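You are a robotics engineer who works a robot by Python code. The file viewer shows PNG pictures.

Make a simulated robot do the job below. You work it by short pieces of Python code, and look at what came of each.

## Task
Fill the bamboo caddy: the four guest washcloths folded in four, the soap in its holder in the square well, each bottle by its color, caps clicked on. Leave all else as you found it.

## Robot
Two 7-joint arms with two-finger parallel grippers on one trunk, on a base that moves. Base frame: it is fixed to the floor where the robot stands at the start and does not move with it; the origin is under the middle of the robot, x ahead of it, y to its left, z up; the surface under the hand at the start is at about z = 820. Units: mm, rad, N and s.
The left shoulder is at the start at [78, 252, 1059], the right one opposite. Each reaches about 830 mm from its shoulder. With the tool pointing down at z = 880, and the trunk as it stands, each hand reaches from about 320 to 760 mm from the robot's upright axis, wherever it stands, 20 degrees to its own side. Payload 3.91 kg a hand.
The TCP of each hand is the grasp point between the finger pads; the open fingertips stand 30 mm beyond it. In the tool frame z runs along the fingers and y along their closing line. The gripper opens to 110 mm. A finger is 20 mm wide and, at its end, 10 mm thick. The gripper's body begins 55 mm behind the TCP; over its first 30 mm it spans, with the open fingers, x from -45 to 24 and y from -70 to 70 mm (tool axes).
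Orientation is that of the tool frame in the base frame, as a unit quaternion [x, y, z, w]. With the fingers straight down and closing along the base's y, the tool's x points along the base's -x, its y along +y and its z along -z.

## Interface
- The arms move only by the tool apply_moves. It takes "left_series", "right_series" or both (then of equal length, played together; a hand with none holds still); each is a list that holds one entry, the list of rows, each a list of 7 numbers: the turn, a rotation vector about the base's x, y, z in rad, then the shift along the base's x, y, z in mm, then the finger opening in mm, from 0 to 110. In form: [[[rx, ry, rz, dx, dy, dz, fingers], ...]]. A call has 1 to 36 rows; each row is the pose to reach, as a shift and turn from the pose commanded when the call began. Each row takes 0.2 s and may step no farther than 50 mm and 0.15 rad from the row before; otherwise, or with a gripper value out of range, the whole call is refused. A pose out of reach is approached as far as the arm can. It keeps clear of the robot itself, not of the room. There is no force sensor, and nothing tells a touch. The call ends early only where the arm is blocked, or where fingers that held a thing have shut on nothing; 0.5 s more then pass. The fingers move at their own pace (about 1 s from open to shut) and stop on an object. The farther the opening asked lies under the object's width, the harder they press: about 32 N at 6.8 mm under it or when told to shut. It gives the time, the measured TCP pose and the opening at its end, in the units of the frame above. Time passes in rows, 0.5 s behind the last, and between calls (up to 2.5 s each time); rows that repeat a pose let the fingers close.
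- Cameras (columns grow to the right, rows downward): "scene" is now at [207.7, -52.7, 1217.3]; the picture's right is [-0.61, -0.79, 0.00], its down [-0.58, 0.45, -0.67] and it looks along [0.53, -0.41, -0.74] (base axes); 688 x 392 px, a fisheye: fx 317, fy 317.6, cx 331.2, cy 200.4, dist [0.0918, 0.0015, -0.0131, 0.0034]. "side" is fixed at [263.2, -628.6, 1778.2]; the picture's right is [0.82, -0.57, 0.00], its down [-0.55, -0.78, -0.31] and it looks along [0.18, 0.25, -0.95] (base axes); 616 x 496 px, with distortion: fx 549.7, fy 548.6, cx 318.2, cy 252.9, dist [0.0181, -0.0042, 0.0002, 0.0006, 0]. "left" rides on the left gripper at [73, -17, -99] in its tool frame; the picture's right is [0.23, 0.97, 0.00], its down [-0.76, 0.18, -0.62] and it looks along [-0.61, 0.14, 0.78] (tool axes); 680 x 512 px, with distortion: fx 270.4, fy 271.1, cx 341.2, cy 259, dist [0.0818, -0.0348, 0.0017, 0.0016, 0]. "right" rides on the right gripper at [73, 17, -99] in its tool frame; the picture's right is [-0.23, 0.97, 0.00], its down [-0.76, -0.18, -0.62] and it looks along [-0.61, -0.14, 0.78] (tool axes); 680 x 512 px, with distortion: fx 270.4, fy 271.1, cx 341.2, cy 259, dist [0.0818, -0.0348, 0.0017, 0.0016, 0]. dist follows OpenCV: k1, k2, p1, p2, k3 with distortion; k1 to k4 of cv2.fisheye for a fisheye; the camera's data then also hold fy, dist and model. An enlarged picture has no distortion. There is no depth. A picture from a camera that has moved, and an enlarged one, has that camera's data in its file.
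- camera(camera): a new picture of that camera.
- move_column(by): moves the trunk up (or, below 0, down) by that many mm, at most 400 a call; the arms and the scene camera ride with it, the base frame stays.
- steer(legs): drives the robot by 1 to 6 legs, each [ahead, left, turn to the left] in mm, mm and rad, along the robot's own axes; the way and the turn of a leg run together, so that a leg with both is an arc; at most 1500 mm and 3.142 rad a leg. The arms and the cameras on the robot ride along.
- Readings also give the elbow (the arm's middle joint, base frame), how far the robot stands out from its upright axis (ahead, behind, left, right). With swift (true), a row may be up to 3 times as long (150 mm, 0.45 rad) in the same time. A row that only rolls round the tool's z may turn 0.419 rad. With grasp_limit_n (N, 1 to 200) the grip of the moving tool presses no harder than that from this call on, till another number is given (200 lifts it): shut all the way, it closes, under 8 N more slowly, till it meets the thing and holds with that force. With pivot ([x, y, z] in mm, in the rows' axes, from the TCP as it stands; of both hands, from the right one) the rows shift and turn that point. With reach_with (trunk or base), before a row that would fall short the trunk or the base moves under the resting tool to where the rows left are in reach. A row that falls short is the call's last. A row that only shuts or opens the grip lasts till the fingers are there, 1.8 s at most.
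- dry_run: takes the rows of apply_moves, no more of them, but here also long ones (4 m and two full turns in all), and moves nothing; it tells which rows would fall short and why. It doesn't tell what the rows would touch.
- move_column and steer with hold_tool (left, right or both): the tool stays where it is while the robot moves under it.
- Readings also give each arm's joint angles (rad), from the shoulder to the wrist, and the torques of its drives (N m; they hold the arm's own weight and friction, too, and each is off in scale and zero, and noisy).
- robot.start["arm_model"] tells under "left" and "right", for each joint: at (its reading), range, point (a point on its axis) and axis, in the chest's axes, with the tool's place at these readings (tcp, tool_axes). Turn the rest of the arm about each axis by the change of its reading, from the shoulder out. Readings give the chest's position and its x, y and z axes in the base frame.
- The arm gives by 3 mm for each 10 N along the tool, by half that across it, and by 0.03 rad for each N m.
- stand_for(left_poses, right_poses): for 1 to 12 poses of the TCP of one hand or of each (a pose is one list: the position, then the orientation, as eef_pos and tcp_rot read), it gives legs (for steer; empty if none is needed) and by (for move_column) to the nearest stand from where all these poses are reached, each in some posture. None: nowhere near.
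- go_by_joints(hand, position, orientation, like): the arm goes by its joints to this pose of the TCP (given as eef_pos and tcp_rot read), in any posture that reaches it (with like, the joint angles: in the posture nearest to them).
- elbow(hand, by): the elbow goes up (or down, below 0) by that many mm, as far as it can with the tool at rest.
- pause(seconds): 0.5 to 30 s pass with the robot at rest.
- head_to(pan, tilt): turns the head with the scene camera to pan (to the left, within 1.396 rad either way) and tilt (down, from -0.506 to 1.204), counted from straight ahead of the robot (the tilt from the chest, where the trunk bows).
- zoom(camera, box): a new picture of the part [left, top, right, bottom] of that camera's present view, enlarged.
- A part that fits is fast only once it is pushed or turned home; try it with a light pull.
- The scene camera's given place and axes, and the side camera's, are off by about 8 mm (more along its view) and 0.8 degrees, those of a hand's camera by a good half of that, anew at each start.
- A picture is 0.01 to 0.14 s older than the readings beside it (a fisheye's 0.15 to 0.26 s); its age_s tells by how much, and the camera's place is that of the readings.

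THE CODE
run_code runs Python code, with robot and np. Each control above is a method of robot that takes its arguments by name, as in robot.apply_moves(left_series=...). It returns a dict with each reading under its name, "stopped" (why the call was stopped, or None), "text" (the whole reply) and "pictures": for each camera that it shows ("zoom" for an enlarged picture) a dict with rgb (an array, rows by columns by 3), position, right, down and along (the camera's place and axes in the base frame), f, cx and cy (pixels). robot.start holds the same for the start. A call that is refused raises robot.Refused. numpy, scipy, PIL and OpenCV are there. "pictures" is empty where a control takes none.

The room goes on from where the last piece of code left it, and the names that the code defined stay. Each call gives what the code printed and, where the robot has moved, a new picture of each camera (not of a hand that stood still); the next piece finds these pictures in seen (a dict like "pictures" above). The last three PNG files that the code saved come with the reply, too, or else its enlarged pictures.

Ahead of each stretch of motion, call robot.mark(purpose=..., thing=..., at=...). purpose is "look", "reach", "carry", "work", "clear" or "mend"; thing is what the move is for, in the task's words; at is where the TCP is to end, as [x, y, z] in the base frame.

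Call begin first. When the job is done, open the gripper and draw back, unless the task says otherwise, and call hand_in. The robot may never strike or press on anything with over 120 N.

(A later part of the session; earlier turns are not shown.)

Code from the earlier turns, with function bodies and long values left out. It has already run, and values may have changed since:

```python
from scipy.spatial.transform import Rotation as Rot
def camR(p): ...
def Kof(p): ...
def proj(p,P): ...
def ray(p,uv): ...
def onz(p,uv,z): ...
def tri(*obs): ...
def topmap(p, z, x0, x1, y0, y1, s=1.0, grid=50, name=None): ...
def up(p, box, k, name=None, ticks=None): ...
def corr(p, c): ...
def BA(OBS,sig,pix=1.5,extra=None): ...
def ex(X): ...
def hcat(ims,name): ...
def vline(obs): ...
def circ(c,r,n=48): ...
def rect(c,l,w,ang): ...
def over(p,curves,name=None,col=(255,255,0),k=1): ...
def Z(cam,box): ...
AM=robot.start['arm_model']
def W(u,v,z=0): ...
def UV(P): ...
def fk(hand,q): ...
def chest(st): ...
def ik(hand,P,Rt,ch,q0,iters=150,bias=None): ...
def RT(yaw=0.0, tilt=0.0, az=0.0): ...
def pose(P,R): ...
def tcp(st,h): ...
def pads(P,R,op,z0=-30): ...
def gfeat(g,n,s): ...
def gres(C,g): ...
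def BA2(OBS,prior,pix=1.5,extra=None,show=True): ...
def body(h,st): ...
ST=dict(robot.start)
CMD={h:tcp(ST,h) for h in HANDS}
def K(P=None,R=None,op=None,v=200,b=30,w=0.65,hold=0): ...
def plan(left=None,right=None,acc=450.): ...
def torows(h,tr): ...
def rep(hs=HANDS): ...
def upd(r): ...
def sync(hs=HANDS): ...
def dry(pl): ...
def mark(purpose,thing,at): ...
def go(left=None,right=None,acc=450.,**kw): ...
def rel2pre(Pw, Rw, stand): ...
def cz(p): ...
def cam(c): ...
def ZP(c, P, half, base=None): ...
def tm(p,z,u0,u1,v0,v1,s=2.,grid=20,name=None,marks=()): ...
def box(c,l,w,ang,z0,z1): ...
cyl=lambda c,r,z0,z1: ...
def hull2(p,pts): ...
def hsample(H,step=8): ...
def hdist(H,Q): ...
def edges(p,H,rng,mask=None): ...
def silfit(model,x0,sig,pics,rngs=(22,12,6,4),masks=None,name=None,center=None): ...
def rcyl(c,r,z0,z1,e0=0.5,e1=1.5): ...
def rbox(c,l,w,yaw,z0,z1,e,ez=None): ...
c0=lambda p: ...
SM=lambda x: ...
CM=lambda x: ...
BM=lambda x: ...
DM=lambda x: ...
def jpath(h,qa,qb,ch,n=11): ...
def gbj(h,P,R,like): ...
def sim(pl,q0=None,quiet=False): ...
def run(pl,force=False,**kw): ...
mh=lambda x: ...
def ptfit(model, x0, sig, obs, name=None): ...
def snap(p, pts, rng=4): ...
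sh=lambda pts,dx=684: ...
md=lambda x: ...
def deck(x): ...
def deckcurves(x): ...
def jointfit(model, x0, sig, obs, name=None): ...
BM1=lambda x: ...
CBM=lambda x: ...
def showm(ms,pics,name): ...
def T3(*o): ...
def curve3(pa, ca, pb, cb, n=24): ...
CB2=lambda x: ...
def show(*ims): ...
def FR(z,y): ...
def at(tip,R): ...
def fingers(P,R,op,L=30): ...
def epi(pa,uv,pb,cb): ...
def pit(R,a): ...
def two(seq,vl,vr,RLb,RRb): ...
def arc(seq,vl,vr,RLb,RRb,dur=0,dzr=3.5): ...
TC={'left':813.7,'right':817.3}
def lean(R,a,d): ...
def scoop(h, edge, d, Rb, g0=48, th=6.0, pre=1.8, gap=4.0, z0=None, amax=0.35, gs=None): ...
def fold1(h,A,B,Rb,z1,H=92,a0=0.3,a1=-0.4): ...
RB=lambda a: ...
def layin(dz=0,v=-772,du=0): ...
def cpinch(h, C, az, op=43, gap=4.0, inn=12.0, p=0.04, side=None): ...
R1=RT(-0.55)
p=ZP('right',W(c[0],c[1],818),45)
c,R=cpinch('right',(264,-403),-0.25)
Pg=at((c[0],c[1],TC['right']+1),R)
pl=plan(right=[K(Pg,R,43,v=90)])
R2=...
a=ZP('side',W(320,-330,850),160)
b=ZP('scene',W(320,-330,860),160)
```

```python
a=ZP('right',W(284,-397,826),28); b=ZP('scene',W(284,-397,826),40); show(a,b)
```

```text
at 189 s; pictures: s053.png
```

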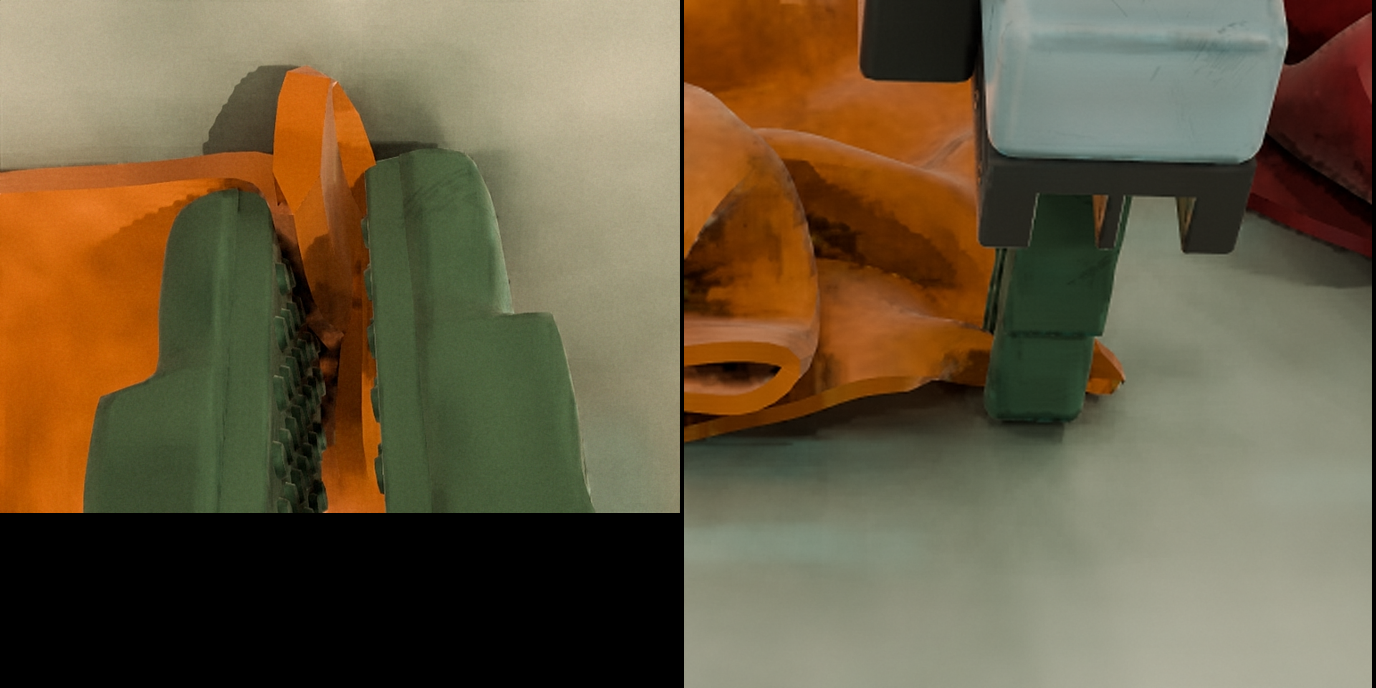

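```python
R2=lean(pit(RT(np.pi/2-0.1),0.15),0.2,(0,-1)); P2=at((228,-450,940),R2)
mark('work','orange washcloth',P2)
r=go(right=[K(at((c[0]-8,c[1]-8,865),R),R,v=110,b=30),K(P2,R2,v=150)])
a=ZP('side',W(320,-330,850),160); b=ZP('scene',W(320,-330,860),160); show(a,b)
```

```text
7 rows
right uvz [ 223.5 -443.3  971. ] err [ 0.4  0.2 -1. ] rot [-0.001  0.01  -0.001] op 6.8 elb [  19. -658. 1143.] q [ 2.43  0.66 -1.71  1.72  1.59 -1.69 -0.45] tq [18.2 -1.4  7.8 -1.7 -0.2 -0.2 -0. ]
t 191.4 stopped None chest [69.5, -45.5, 1074.8]
at 191 s; pictures: scene, right, side, s054.png
```

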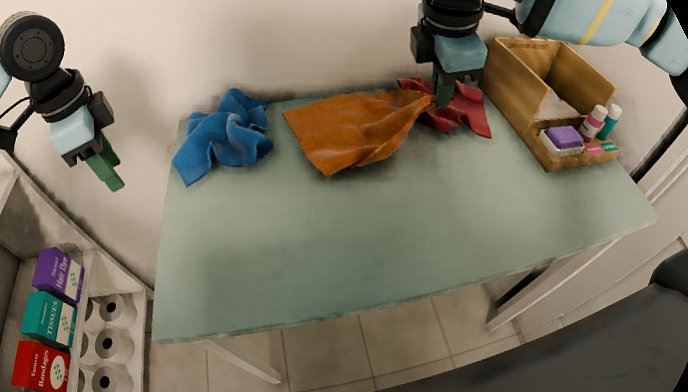

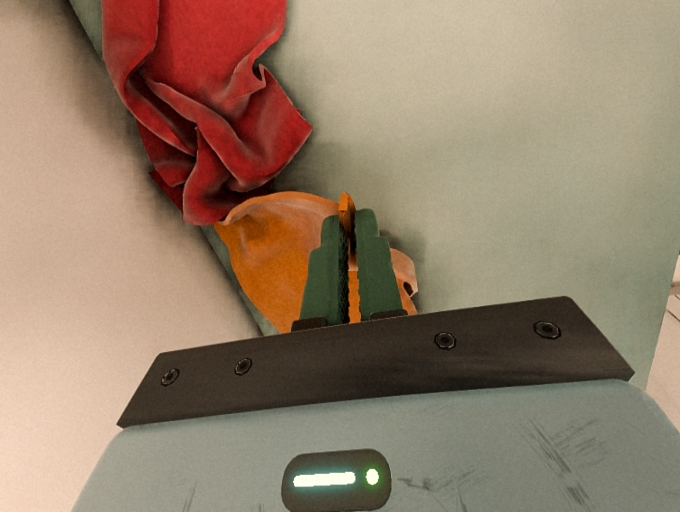

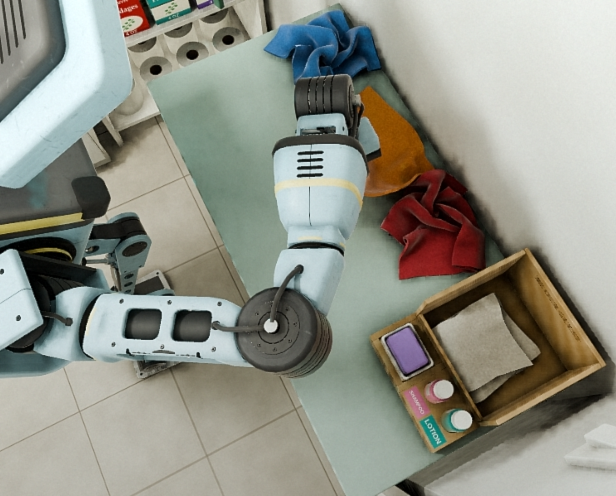

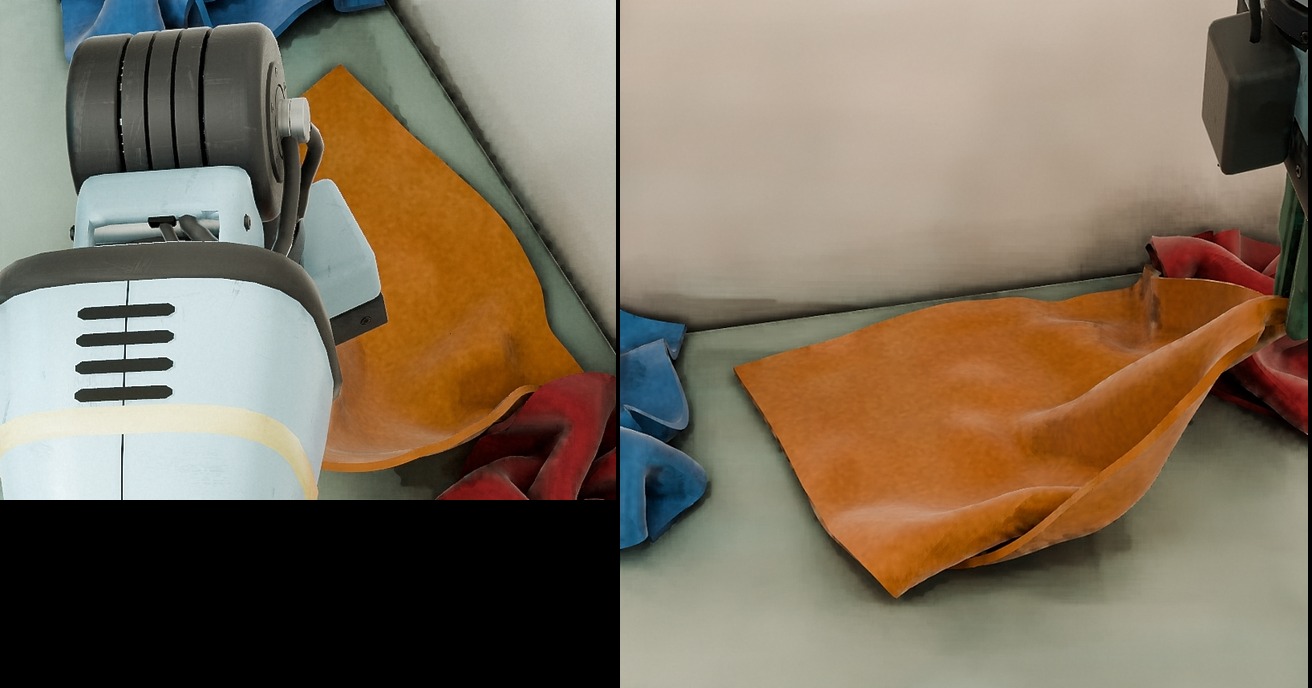

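```python
s=cz(cam('scene')); d=cz(cam('side'))
b=ZP('scene',W(300,-320,830),190); a=ZP('side',W(330,-330,820),170)
show(tm(b,818,140,470,-500,-150,s=2,grid=20),tm(a,818,140,470,-500,-150,s=2,grid=20))
```

```text
at 191 s; pictures: s055.png
```

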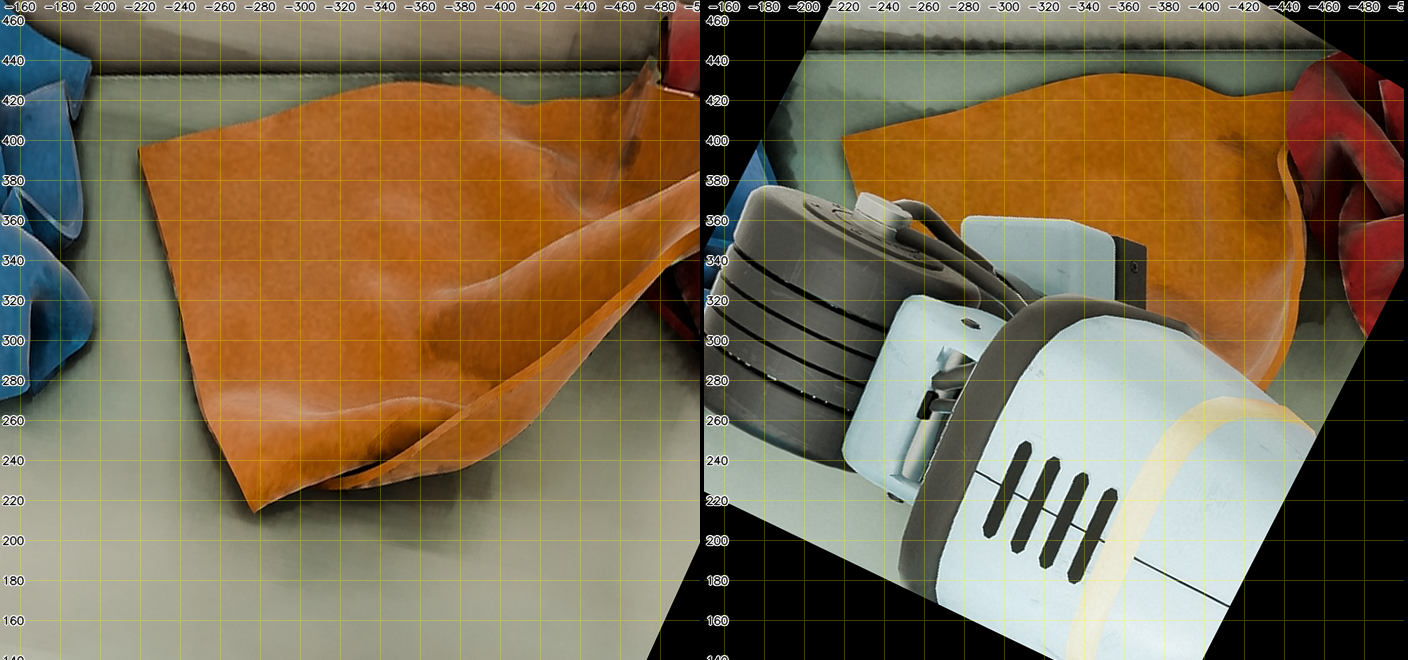

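```python
print([l for l in ST['text'].split('\n') if 'ahead' in l][:2] if 'text' in ST else list(ST.keys()))
def reach(h,u,v,R,z=818):
    q=np.array(ST[h+'_joint angles']); P0,R0=CMD[h]; P=at((u,v,z),R); rv=Rot.from_matrix(R@R0.T).as_rotvec()
    for f in np.linspace(0,1,8)[1:]:
        q,e,pts=ik(h,P0+(P-P0)*f,Rot.from_rotvec(rv*f).as_matrix()@R0,chest(ST),q)
    rg=np.array(AM[h]['range']); return e,np.minimum(q-rg[:,0],rg[:,1]-q).min(),q
for u in (40,100,160,220,280,340):
    print(u,[ '%d:%s'%(v,('%.2f'%m if e<0.004 else 'X')) for v in (-200,-240,-280,-320,-360,-400) for e,m,q in [reach('left',u,v,RT(-1.0))]])
from scipy.optimize import minimize_scalar
def drag(G0,th0,path,loc=(30,12)):
    # square in its own axes: x along the right hem, y along the front hem, origin at the grip
    g=np.linspace(10,263,9); X=np.array([(a-loc[0],b-loc[1]) for a in g for b in g]); G=np.array(G0,float); th=th0; out=[]
    for T in path:
        T=np.array(T,float); n=int(np.linalg.norm(T-G)/5)+1; st=(T-G)/n
        for i in range(n):
            Rm=np.array([[np.cos(th),-np.sin(th)],[np.sin(th),np.cos(th)]]); Y=X@Rm.T
            w=minimize_scalar(lambda w:np.linalg.norm(st+w*np.c_[-Y[:,1],Y[:,0]],axis=1).sum(),bounds=(-.1,.1),method='bounded').x; th+=w; G=G+st
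        Rm=np.array([[np.cos(th),-np.sin(th)],[np.sin(th),np.cos(th)]])
        print(T,'th %.2f'%th,((np.array([(0,0),(0,273),(273,0),(273,273)])-loc)@Rm.T+G).round().tolist())
drag((185,-490),-0.05,[(110,-450),(70,-380),(65,-300)])
drag((185,-490),-0.05,[(120,-400),(100,-300)])
```

```text
[]
40 ['-200:0.41', '-240:0.51', '-280:0.47', '-320:0.35', '-360:0.23', '-400:0.11']
100 ['-200:0.60', '-240:0.59', '-280:0.48', '-320:0.36', '-360:0.24', '-400:0.11']
160 ['-200:0.62', '-240:0.57', '-280:0.45', '-320:0.33', '-360:0.20', '-400:0.06']
220 ['-200:0.60', '-240:0.50', '-280:0.38', '-320:0.25', '-360:0.10', '-400:X']
280 ['-200:0.51', '-240:0.39', '-280:0.25', '-320:0.06', '-360:X', '-400:X']
340 ['-200:0.28', '-240:X', '-280:X', '-320:X', '-360:X', '-400:X']
[ 110. -450.] th -0.38 [[78.0, -450.0], [180.0, -197.0], [331.0, -552.0], [433.0, -299.0]]
[  70. -380.] th -0.70 [[39.0, -370.0], [216.0, -161.0], [248.0, -546.0], [424.0, -338.0]]
[  65. -300.] th -1.02 [[39.0, -281.0], [272.0, -138.0], [182.0, -513.0], [415.0, -370.0]]
[ 120. -400.] th -0.49 [[88.0, -396.0], [216.0, -156.0], [329.0, -525.0], [457.0, -284.0]]
[ 100. -300.] th -0.89 [[72.0, -284.0], [284.0, -113.0], [243.0, -497.0], [456.0, -326.0]]
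at 191 s; pictures: none, as the robot has not moved
```

```python
def RC(h,az,p=0.):
    s=1 if h=='right' else -1
    return lean(RT(az+s*np.pi/2),p,(np.cos(az),np.sin(az)))
Ra,Rb_,Rc=RC('right',-0.15,0.25),RC('right',-0.35,0.2),RC('right',-0.5,0.1)
Pe=at((68,-385,826),Rc)
mark('work','orange washcloth',Pe)
pl=plan(right=[K(at((155,-452,868),Ra),Ra,v=140,b=40),K(at((92,-425,836),Rb_),Rb_,v=130,b=30),K(Pe,Rc,v=100)])
sim(pl); r=run(pl)
a=ZP('side',W(230,-370,820),220); b=ZP('scene',W(230,-370,820),230); show(a,b)
show(tm(b,818,0,460,-600,-150,s=1.5,grid=20),tm(a,818,0,460,-600,-150,s=1.5,grid=20))
```

```text
sim right 10 rows; elbow min [ -24. -719. 1086.] max [  14. -667. 1140.] wrist max u 184 min v -435 q [ 2.23  0.74 -1.74  2.3   1.47 -1.49  0.5 ] margin [0.54 1.1  0.81 0.2  1.29 0.35 2.51] err 0.001 
10 rows
right uvz [  65.9 -383.4  858.1] err [ 0.8  0.  -0.7] rot [-0.001  0.001  0.005] op 6.8 elb [  14. -678. 1087.] q [ 2.24  0.74 -1.74  2.3   1.47 -1.49  0.49] tq [13.6  0.3  6.9  0.2  0.   0.  -0. ]
t 193.8 stopped None chest [69.6, -45.4, 1074.7]
at 194 s; pictures: scene, right, side, s056.png, s057.png
```

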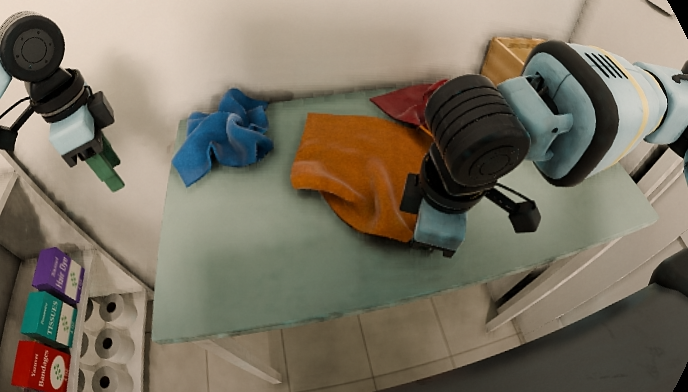

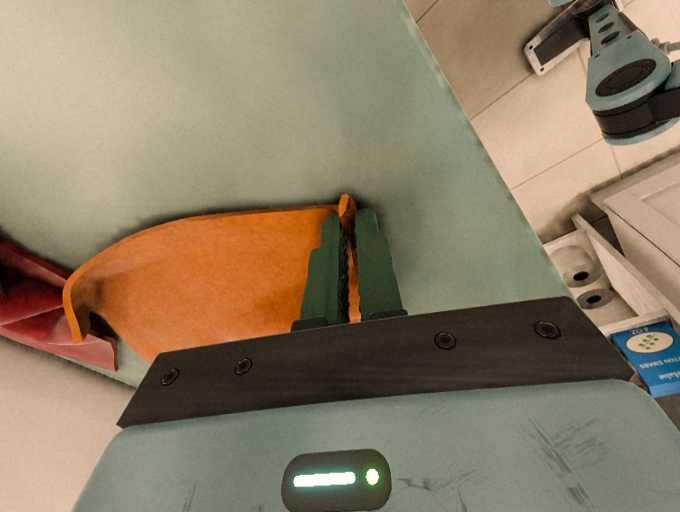

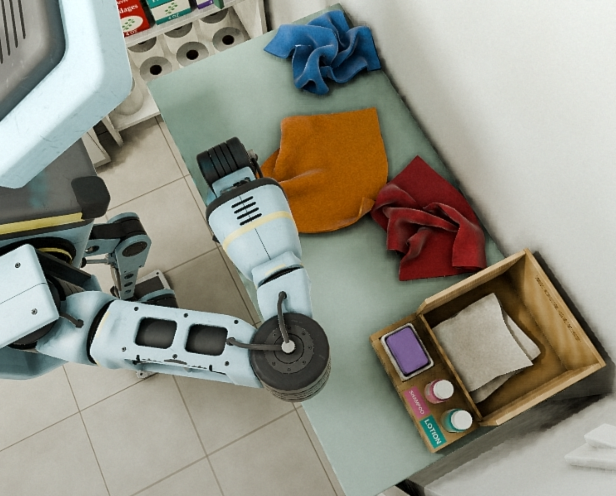

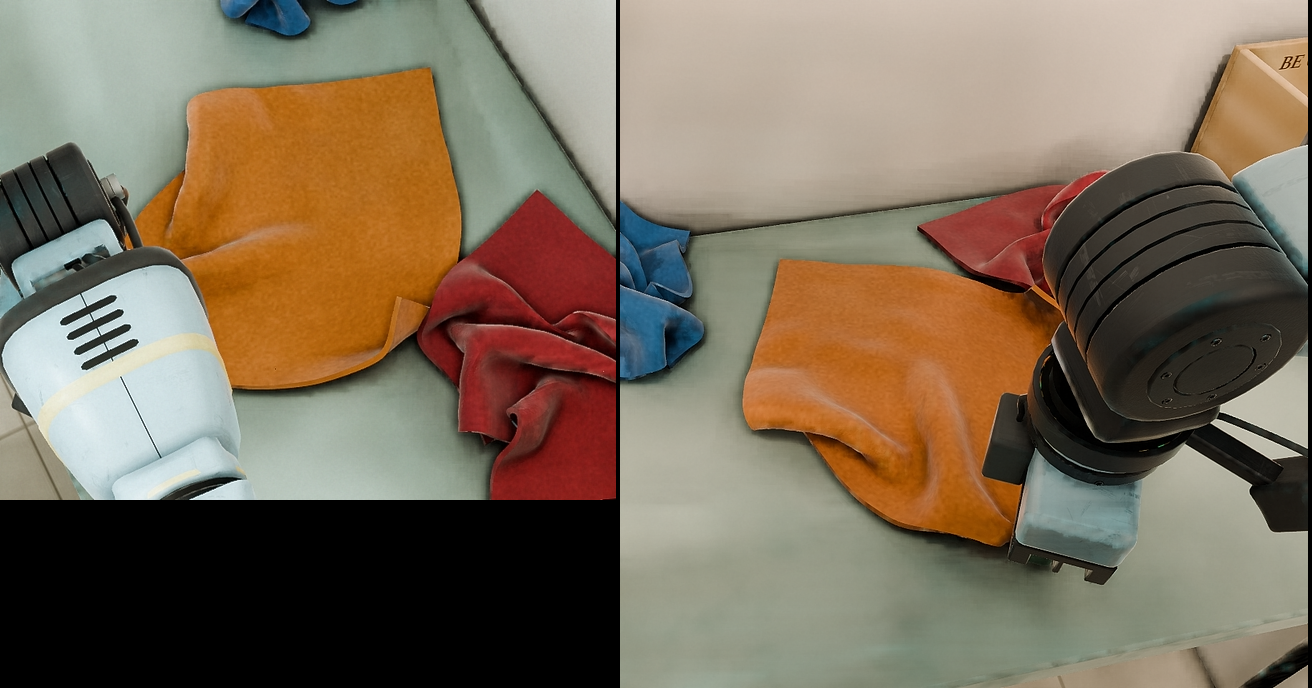

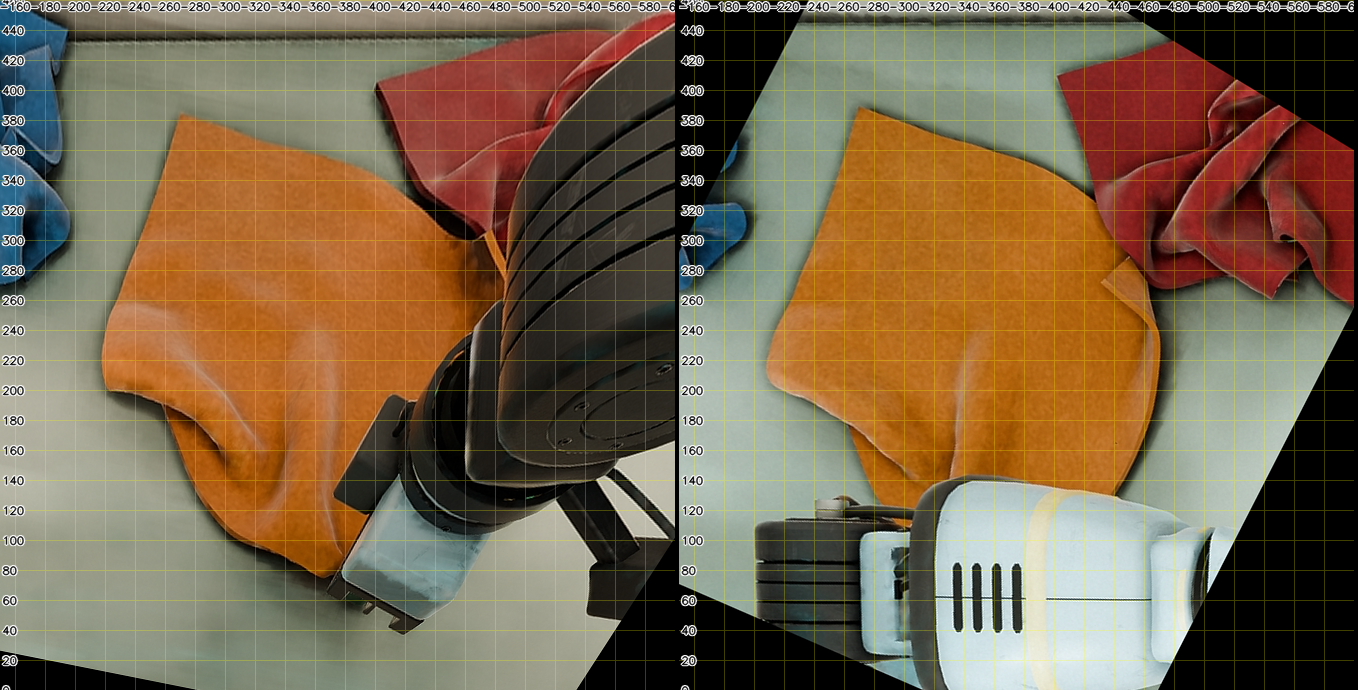

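```python
a=ZP('side',W(250,-450,840),65); b=ZP('right',W(250,-450,840),70); show(a,b)
```

```text
at 194 s; pictures: s058.png
```

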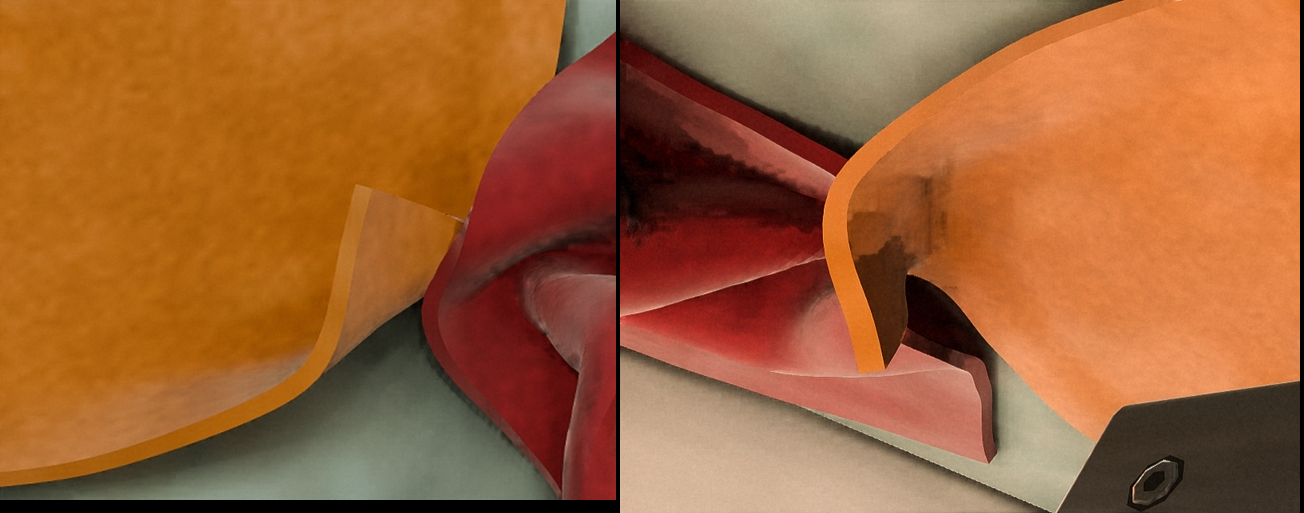

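```python
print(T3((a,(364,188)),(b,(252,371))))
X,L=curve3(a,[(364,188),(350,250),(335,340),(315,372),(280,400),(200,435),(100,465),(0,478)],b,[(252,371),(235,310),(217,250),(215,205),(230,170),(290,115),(380,55),(480,10)])
print(X.round(0),L)
print(epi(a,(460,222),b,[(268,368),(287,330),(287,275),(320,285),(370,350),(470,435)]))
print(epi(a,(420,207),b,[(268,368),(287,330),(287,275),(320,285),(370,350),(470,435)]))
print(epi(a,(428,310),b,[(0,55),(100,115),(210,195)]))
a2=ZP('side',W(300,-480,830),90); b2=ZP('right',W(300,-480,830),110); show(a2,b2)
```

```text
(array([ 261.3, -446.7,  862.7]), [2.3, 2.3])
[[ 261. -447.  863.]
 [ 261. -448.  861.]
 [ 258. -452.  858.]
 [ 255. -456.  856.]
 [ 251. -460.  854.]
 [ 248. -465.  851.]
 [ 245. -468.  848.]
 [ 243. -471.  845.]
 [ 239. -473.  841.]
 [ 236. -474.  837.]
 [ 233. -474.  834.]
 [ 230. -473.  830.]
 [ 225. -473.  828.]
 [ 220. -472.  825.]
 [ 216. -471.  822.]
 [ 210. -469.  820.]
 [ 205. -468.  818.]
 [ 203. -466.  814.]
 [ 199. -464.  811.]
 [ 195. -463.  809.]
 [ 189. -461.  808.]
 [ 182. -460.  812.]
 [ 176. -460.  818.]
 [ 167. -459.  825.]] 131.99958242420655
[(array([ 284.4, -454.6,  832.1]), np.float64(0.7))]
[(array([ 275.8, -450.7,  840.1]), np.float64(0.1)), (array([ 277.4, -448.9,  834.5]), np.float64(0.1))]
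[(array([ 266.2, -473.9,  834. ]), np.float64(2.8))]
at 194 s; pictures: s059.png
```

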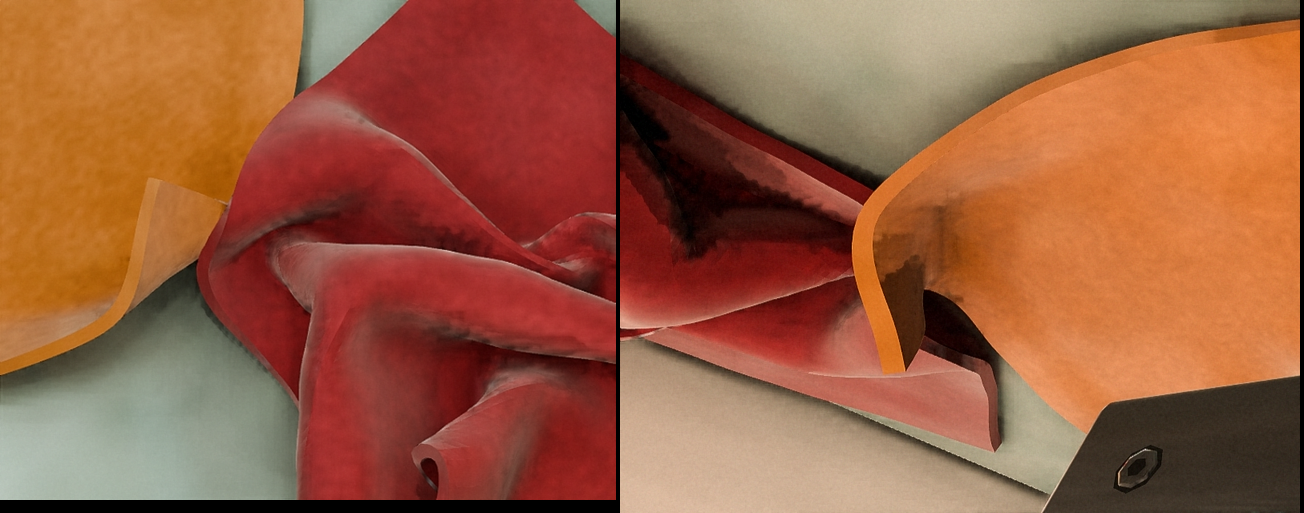

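```python
Rc=RC('right',-0.85,0.08); Pe=at((60,-308,825),Rc)
mark('work','orange washcloth',Pe)
pl=plan(right=[K(Pe,Rc,v=110)])
sim(pl); r=run(pl)
a=ZP('side',W(220,-340,820),220); b=ZP('scene',W(220,-340,820),230); show(a,b)
show(tm(b,818,0,460,-600,-150,s=1.5,grid=20),tm(a,818,0,460,-600,-150,s=1.5,grid=20))
```

```text
sim right 5 rows; elbow min [  21. -670. 1085.] max [  59. -601. 1087.] wrist max u 48 min v -365 q [ 2.21  0.47 -1.71  2.18  1.53 -1.51  0.99] margin [0.73 0.87 0.83 0.22 1.33 0.49 2.02] err 0.0 
5 rows
right uvz [  58.4 -306.1  857.2] err [ 0.1 -0.1 -0.7] rot [0.001 0.006 0.005] op 6.8 elb [  57. -601. 1085.] q [ 2.19  0.47 -1.71  2.17  1.52 -1.51  0.98] tq [15.6  0.   7.2  0.6 -0.   0.   0. ]
t 195.8 stopped None chest [68.5, -45.5, 1080.3]
at 196 s; pictures: scene, right, side, s060.png, s061.png
```

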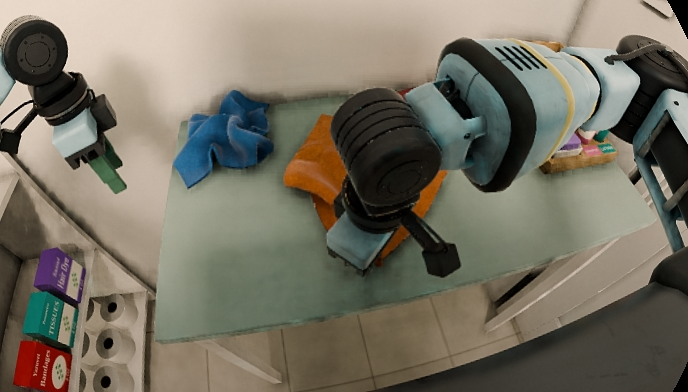

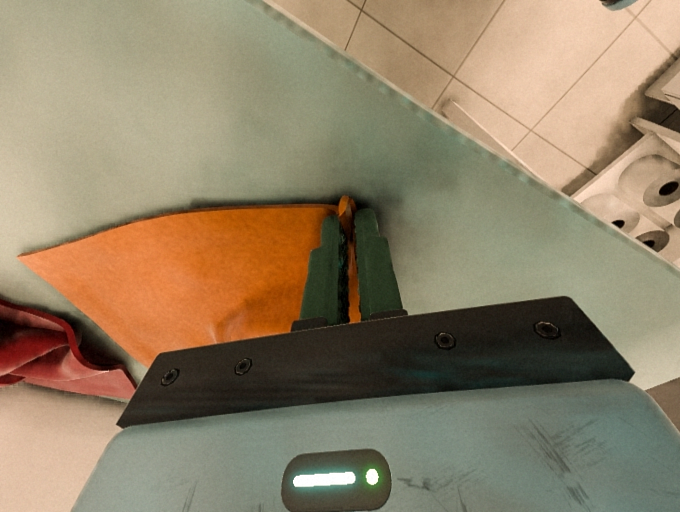

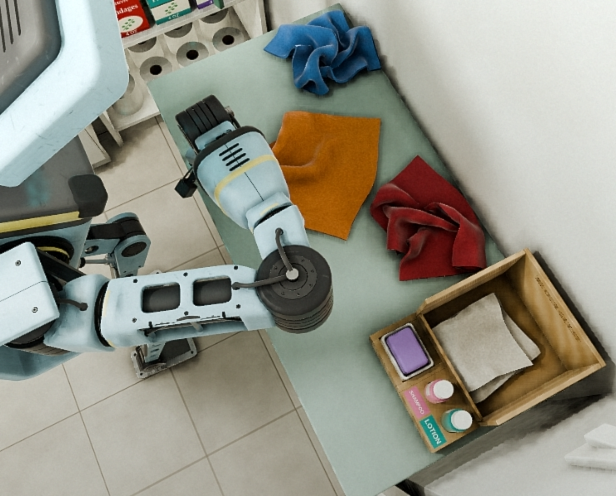

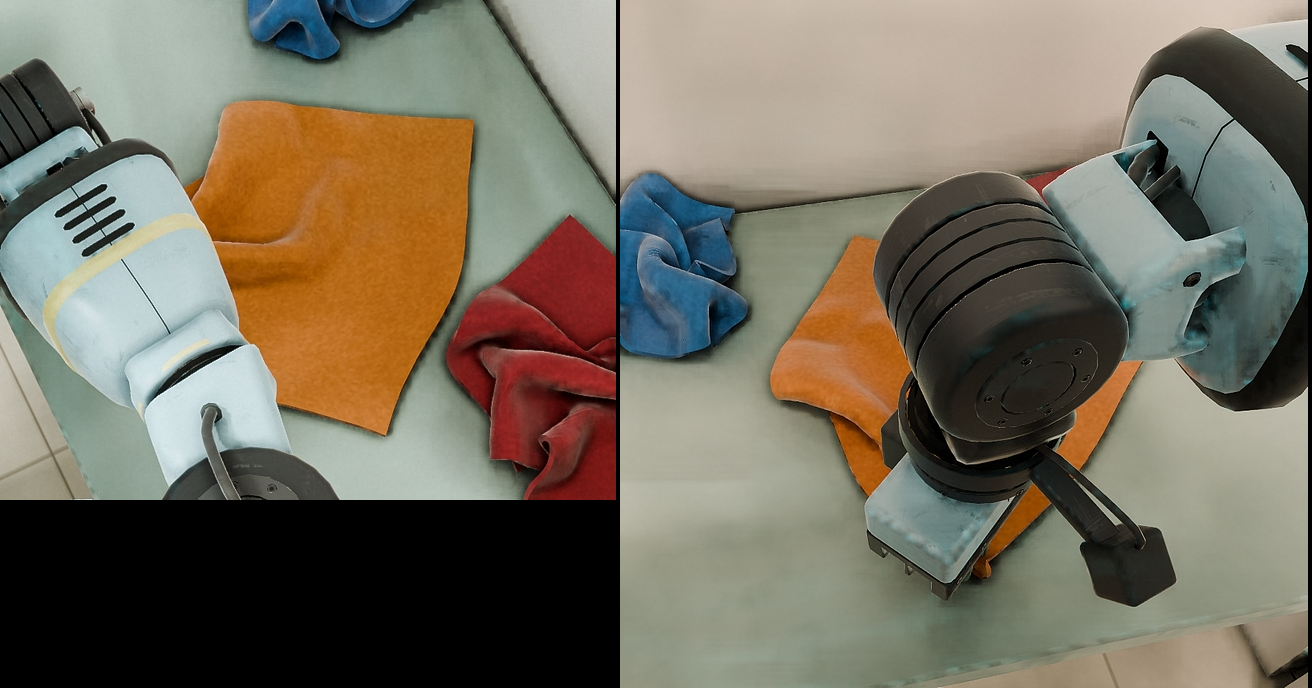

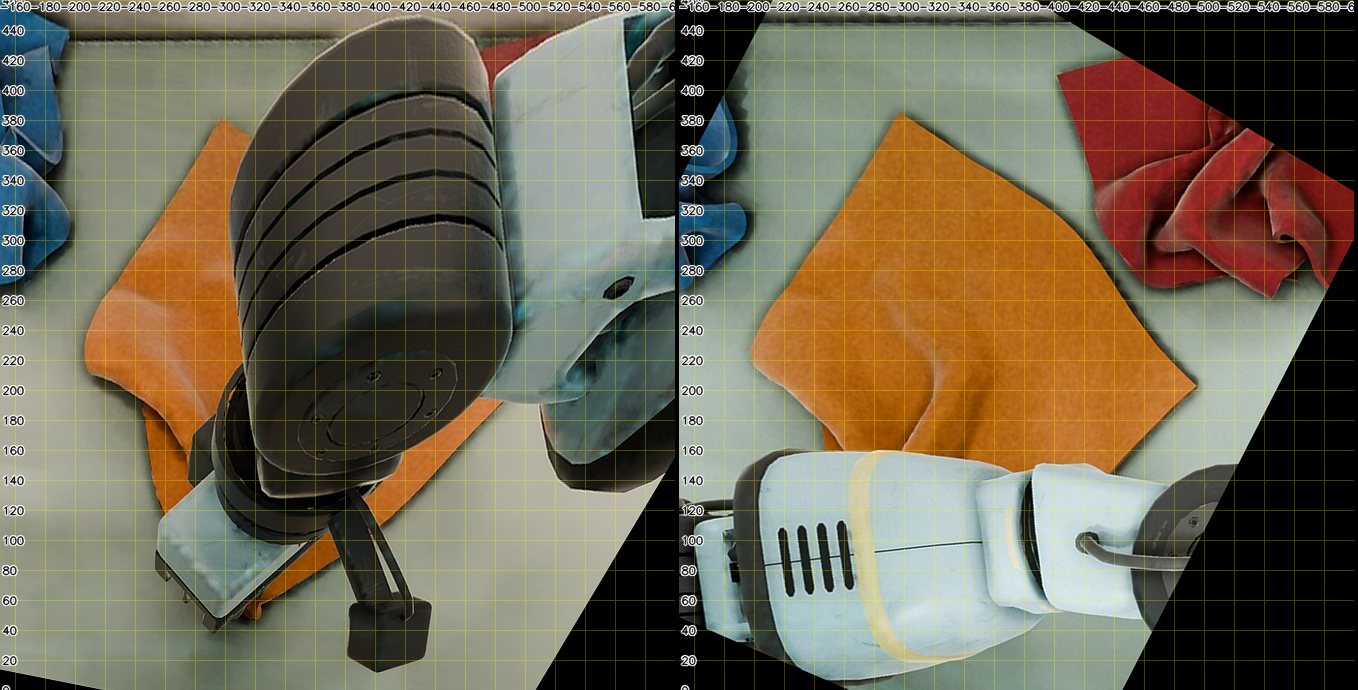

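```python
cR,RR=cpinch('right',(202,-492),0.76); cL,RL=cpinch('left',(40,-295),0.65); print(cR,cL)
R0=CMD['right'][1]
mark('reach','orange washcloth',at((cR[0],cR[1],TC['right']+1),RR))
Rm=RC('right',-0.6,0.05)
pl=plan(right=[K(at((60,-308,830),R0),R0,32,v=30,b=4),K(at((72,-330,885),Rm),Rm,43,v=150,b=40),K(at((185,-455,888),RC('right',0.55)),RC('right',0.55),b=40,w=.72),K(at((cR[0],cR[1],848),RR),RR,w=.72)],
        left=[K(b=4),K(at((195,0,905),RT(-1.17)),RT(-1.17),b=40),K(at((85,-235,895),RL),RL,b=40),K(at((cL[0],cL[1],850),RL),RL)])
sim(pl); r=run(pl)
pr=ZP('right',W(cR[0],cR[1],818),45); pL=ZP('left',W(cL[0],cL[1],815),50)
show(over(pL,fingers(at((cL[0],cL[1],TC['left']+1),RL),RL,43,L=8)),over(pr,fingers(at((cR[0],cR[1],TC['right']+1),RR),RR,43,L=8)))
show(tm(pL,TC['left']+2,10,110,-340,-240,s=5,grid=10),tm(pr,TC['right']+2,160,260,-530,-430,s=5,grid=10))
```

```text
[ 206.418 -471.246] [  61.194 -293.962]
sim left 15 rows; elbow min [ -10.    2. 1126.] max [  74.  250. 1156.] wrist max u 214 min v -299 q [ 2.34  0.01 -1.76  1.79  1.72 -1.38  0.82] margin [0.56 0.42 0.81 0.6  1.08 0.46 2.18] err 0.001 
sim right 15 rows; elbow min [  -8. -705. 1077.] max [  57. -602. 1112.] wrist max u 200 min v -477 q [ 2.16  0.84 -1.62  1.77  1.58 -1.51 -1.4 ] margin [0.69 0.87 0.86 0.34 1.2  0.41 1.6 ] err 0.0 
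15 rows
left uvz [  59.6 -295.   883.2] err [-0.6 -0.3  0.2] rot [ 0.002  0.004 -0.004] op 42.9 elb [  75.    2. 1133.] q [ 2.34  0.01 -1.75  1.79  1.72 -1.39  0.82] tq [15.   1.9  7.7 -0.9 -0.   0.  -0. ]
right uvz [ 206.2 -472.3  881.1] err [ 0.7 -0.2  0.1] rot [-0.006  0.005  0.007] op 42.4 elb [  -7. -705. 1074.] q [ 2.15  0.84 -1.6   1.76  1.58 -1.53 -1.41] tq [17.7  0.5  8.   0.2  0.  -0.   0. ]
t 199.9 stopped None chest [68.6, -45.5, 1079.8]
at 200 s; pictures: scene, right, left, side, s062.png, s063.png
```

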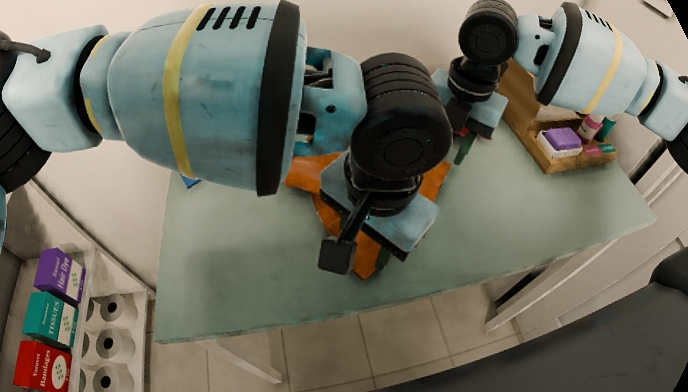

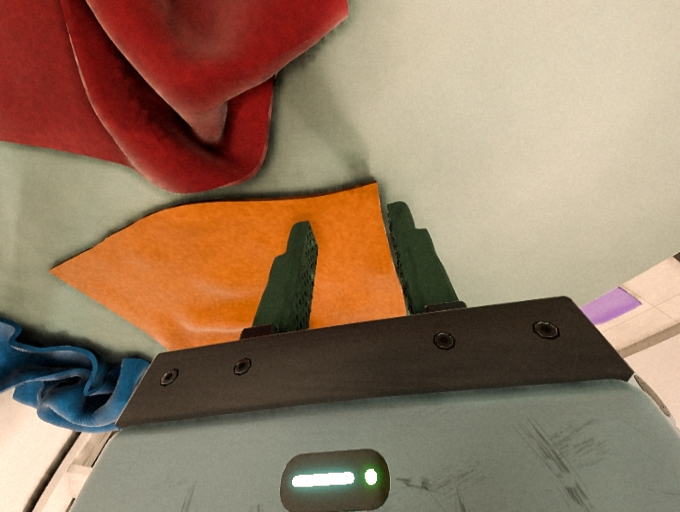

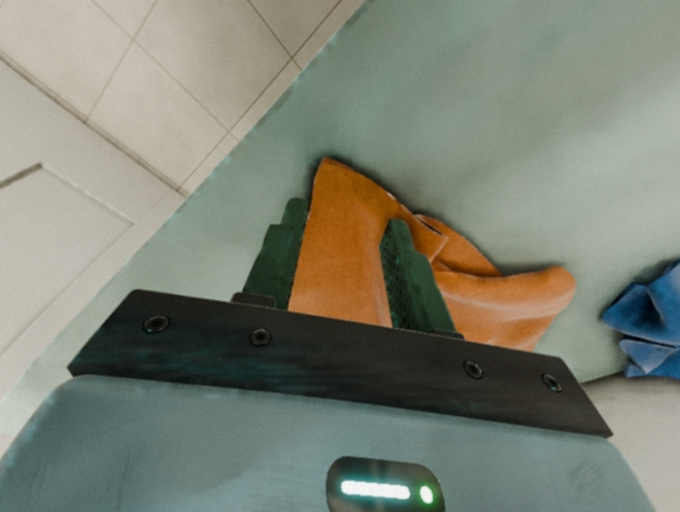

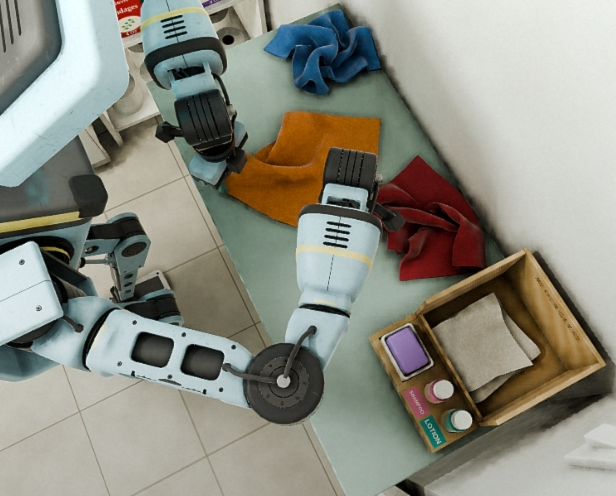

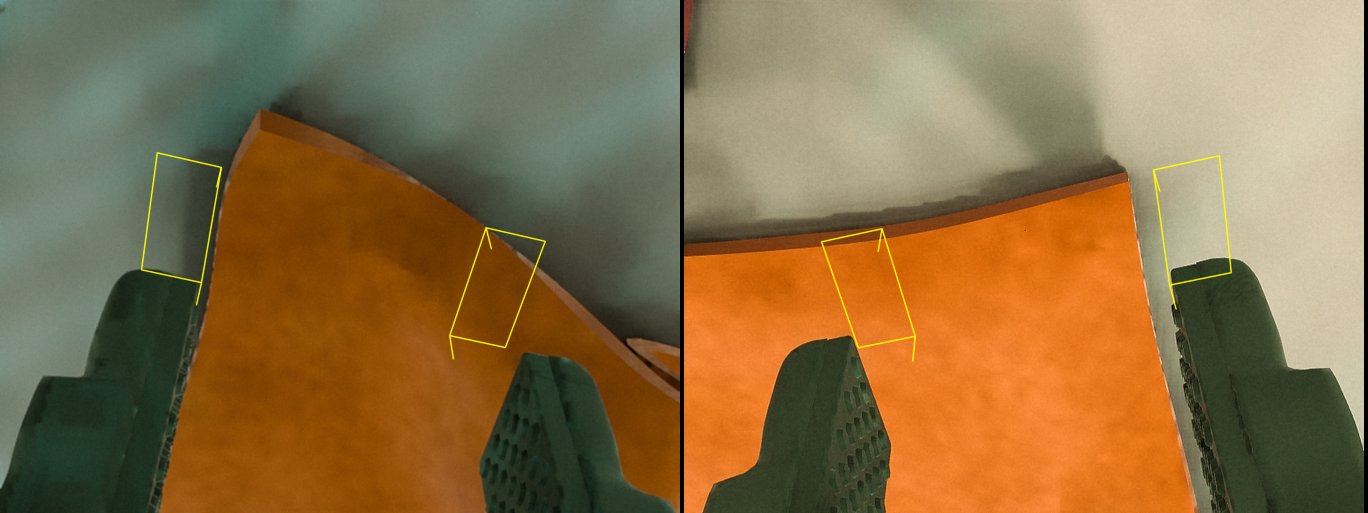

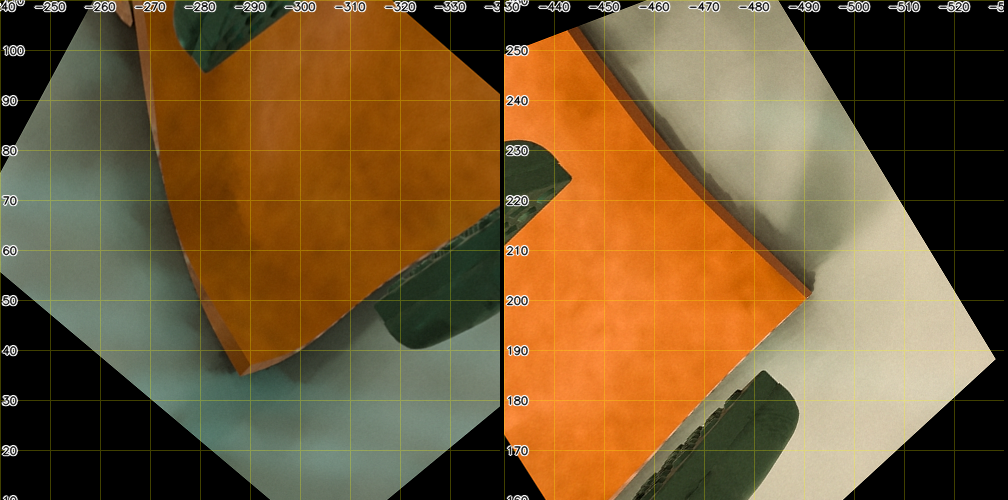

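```python
a=ZP('side',W(70,-295,825),60); b=ZP('scene',W(70,-295,825),60); show(a,b)
show(tm(a,817,10,130,-350,-230,s=4,grid=10),tm(b,817,10,130,-350,-230,s=4,grid=10))
```

```text
at 200 s; pictures: s064.png, s065.png
```

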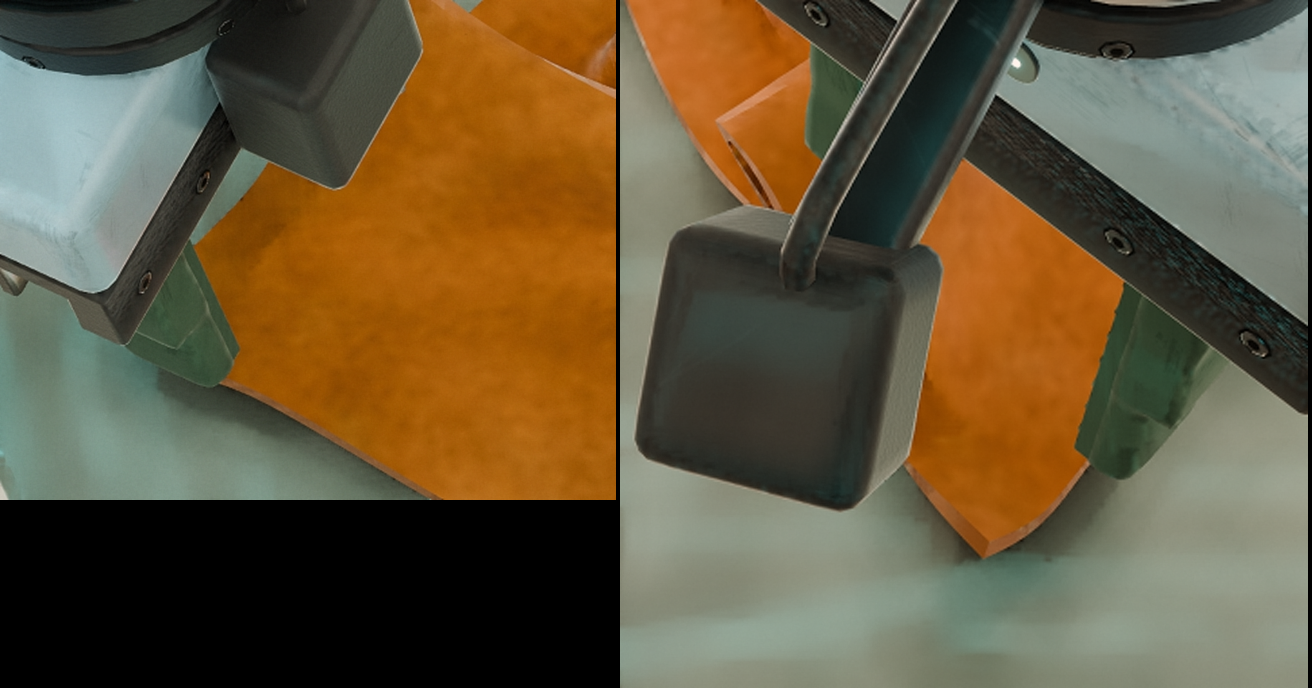

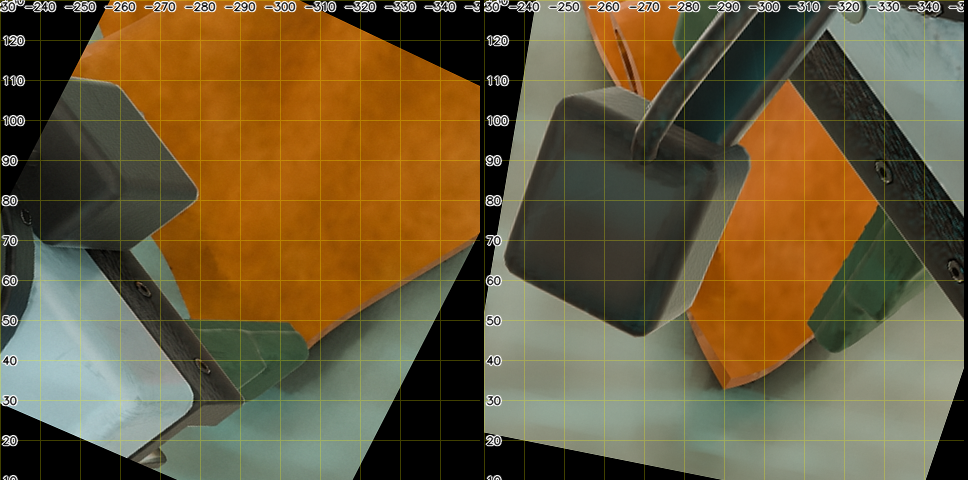

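```python
cL2=cL-2*np.array([np.cos(.65),np.sin(.65)])
PL=at((cL2[0],cL2[1],TC['left']+1),RL); PR=at((cR[0],cR[1],TC['right']+1),RR)
pl=plan(left=[K(PL,RL,43,v=90)],right=[K(PR,RR,43,v=90)]); pl['left'].append((PL,RL,0.)); pl['right'].append((PR,RR,0.))
r=run(pl)
a=ZP('left',W(cL2[0],cL2[1],826),30); b=ZP('right',W(cR[0],cR[1],828),30); show(a,b)
```

```text
4 rows
left uvz [  58.6 -296.4  851. ] err [ 0.1 -0.4  3.3] rot [ 0.004 -0.004 -0.001] op 6.5 elb [  77.   -3. 1115.] q [ 2.28 -0.   -1.8   1.78  1.65 -1.35  0.84] tq [12.3 -0.2  5.8  0.2  0.3  0.5 -0. ]
right uvz [ 205.6 -471.3  854.6] err [0.2 0.9 3.3] rot [-0.006  0.001  0.007] op 7.0 elb [  -6. -704. 1065.] q [ 2.12  0.83 -1.63  1.76  1.54 -1.47 -1.41] tq [15.   0.4  6.   0.1 -0.2 -0.1 -0. ]
t 206.0 stopped None chest [68.0, -45.0, 1079.8]
at 206 s; pictures: scene, right, left, side, s066.png
```

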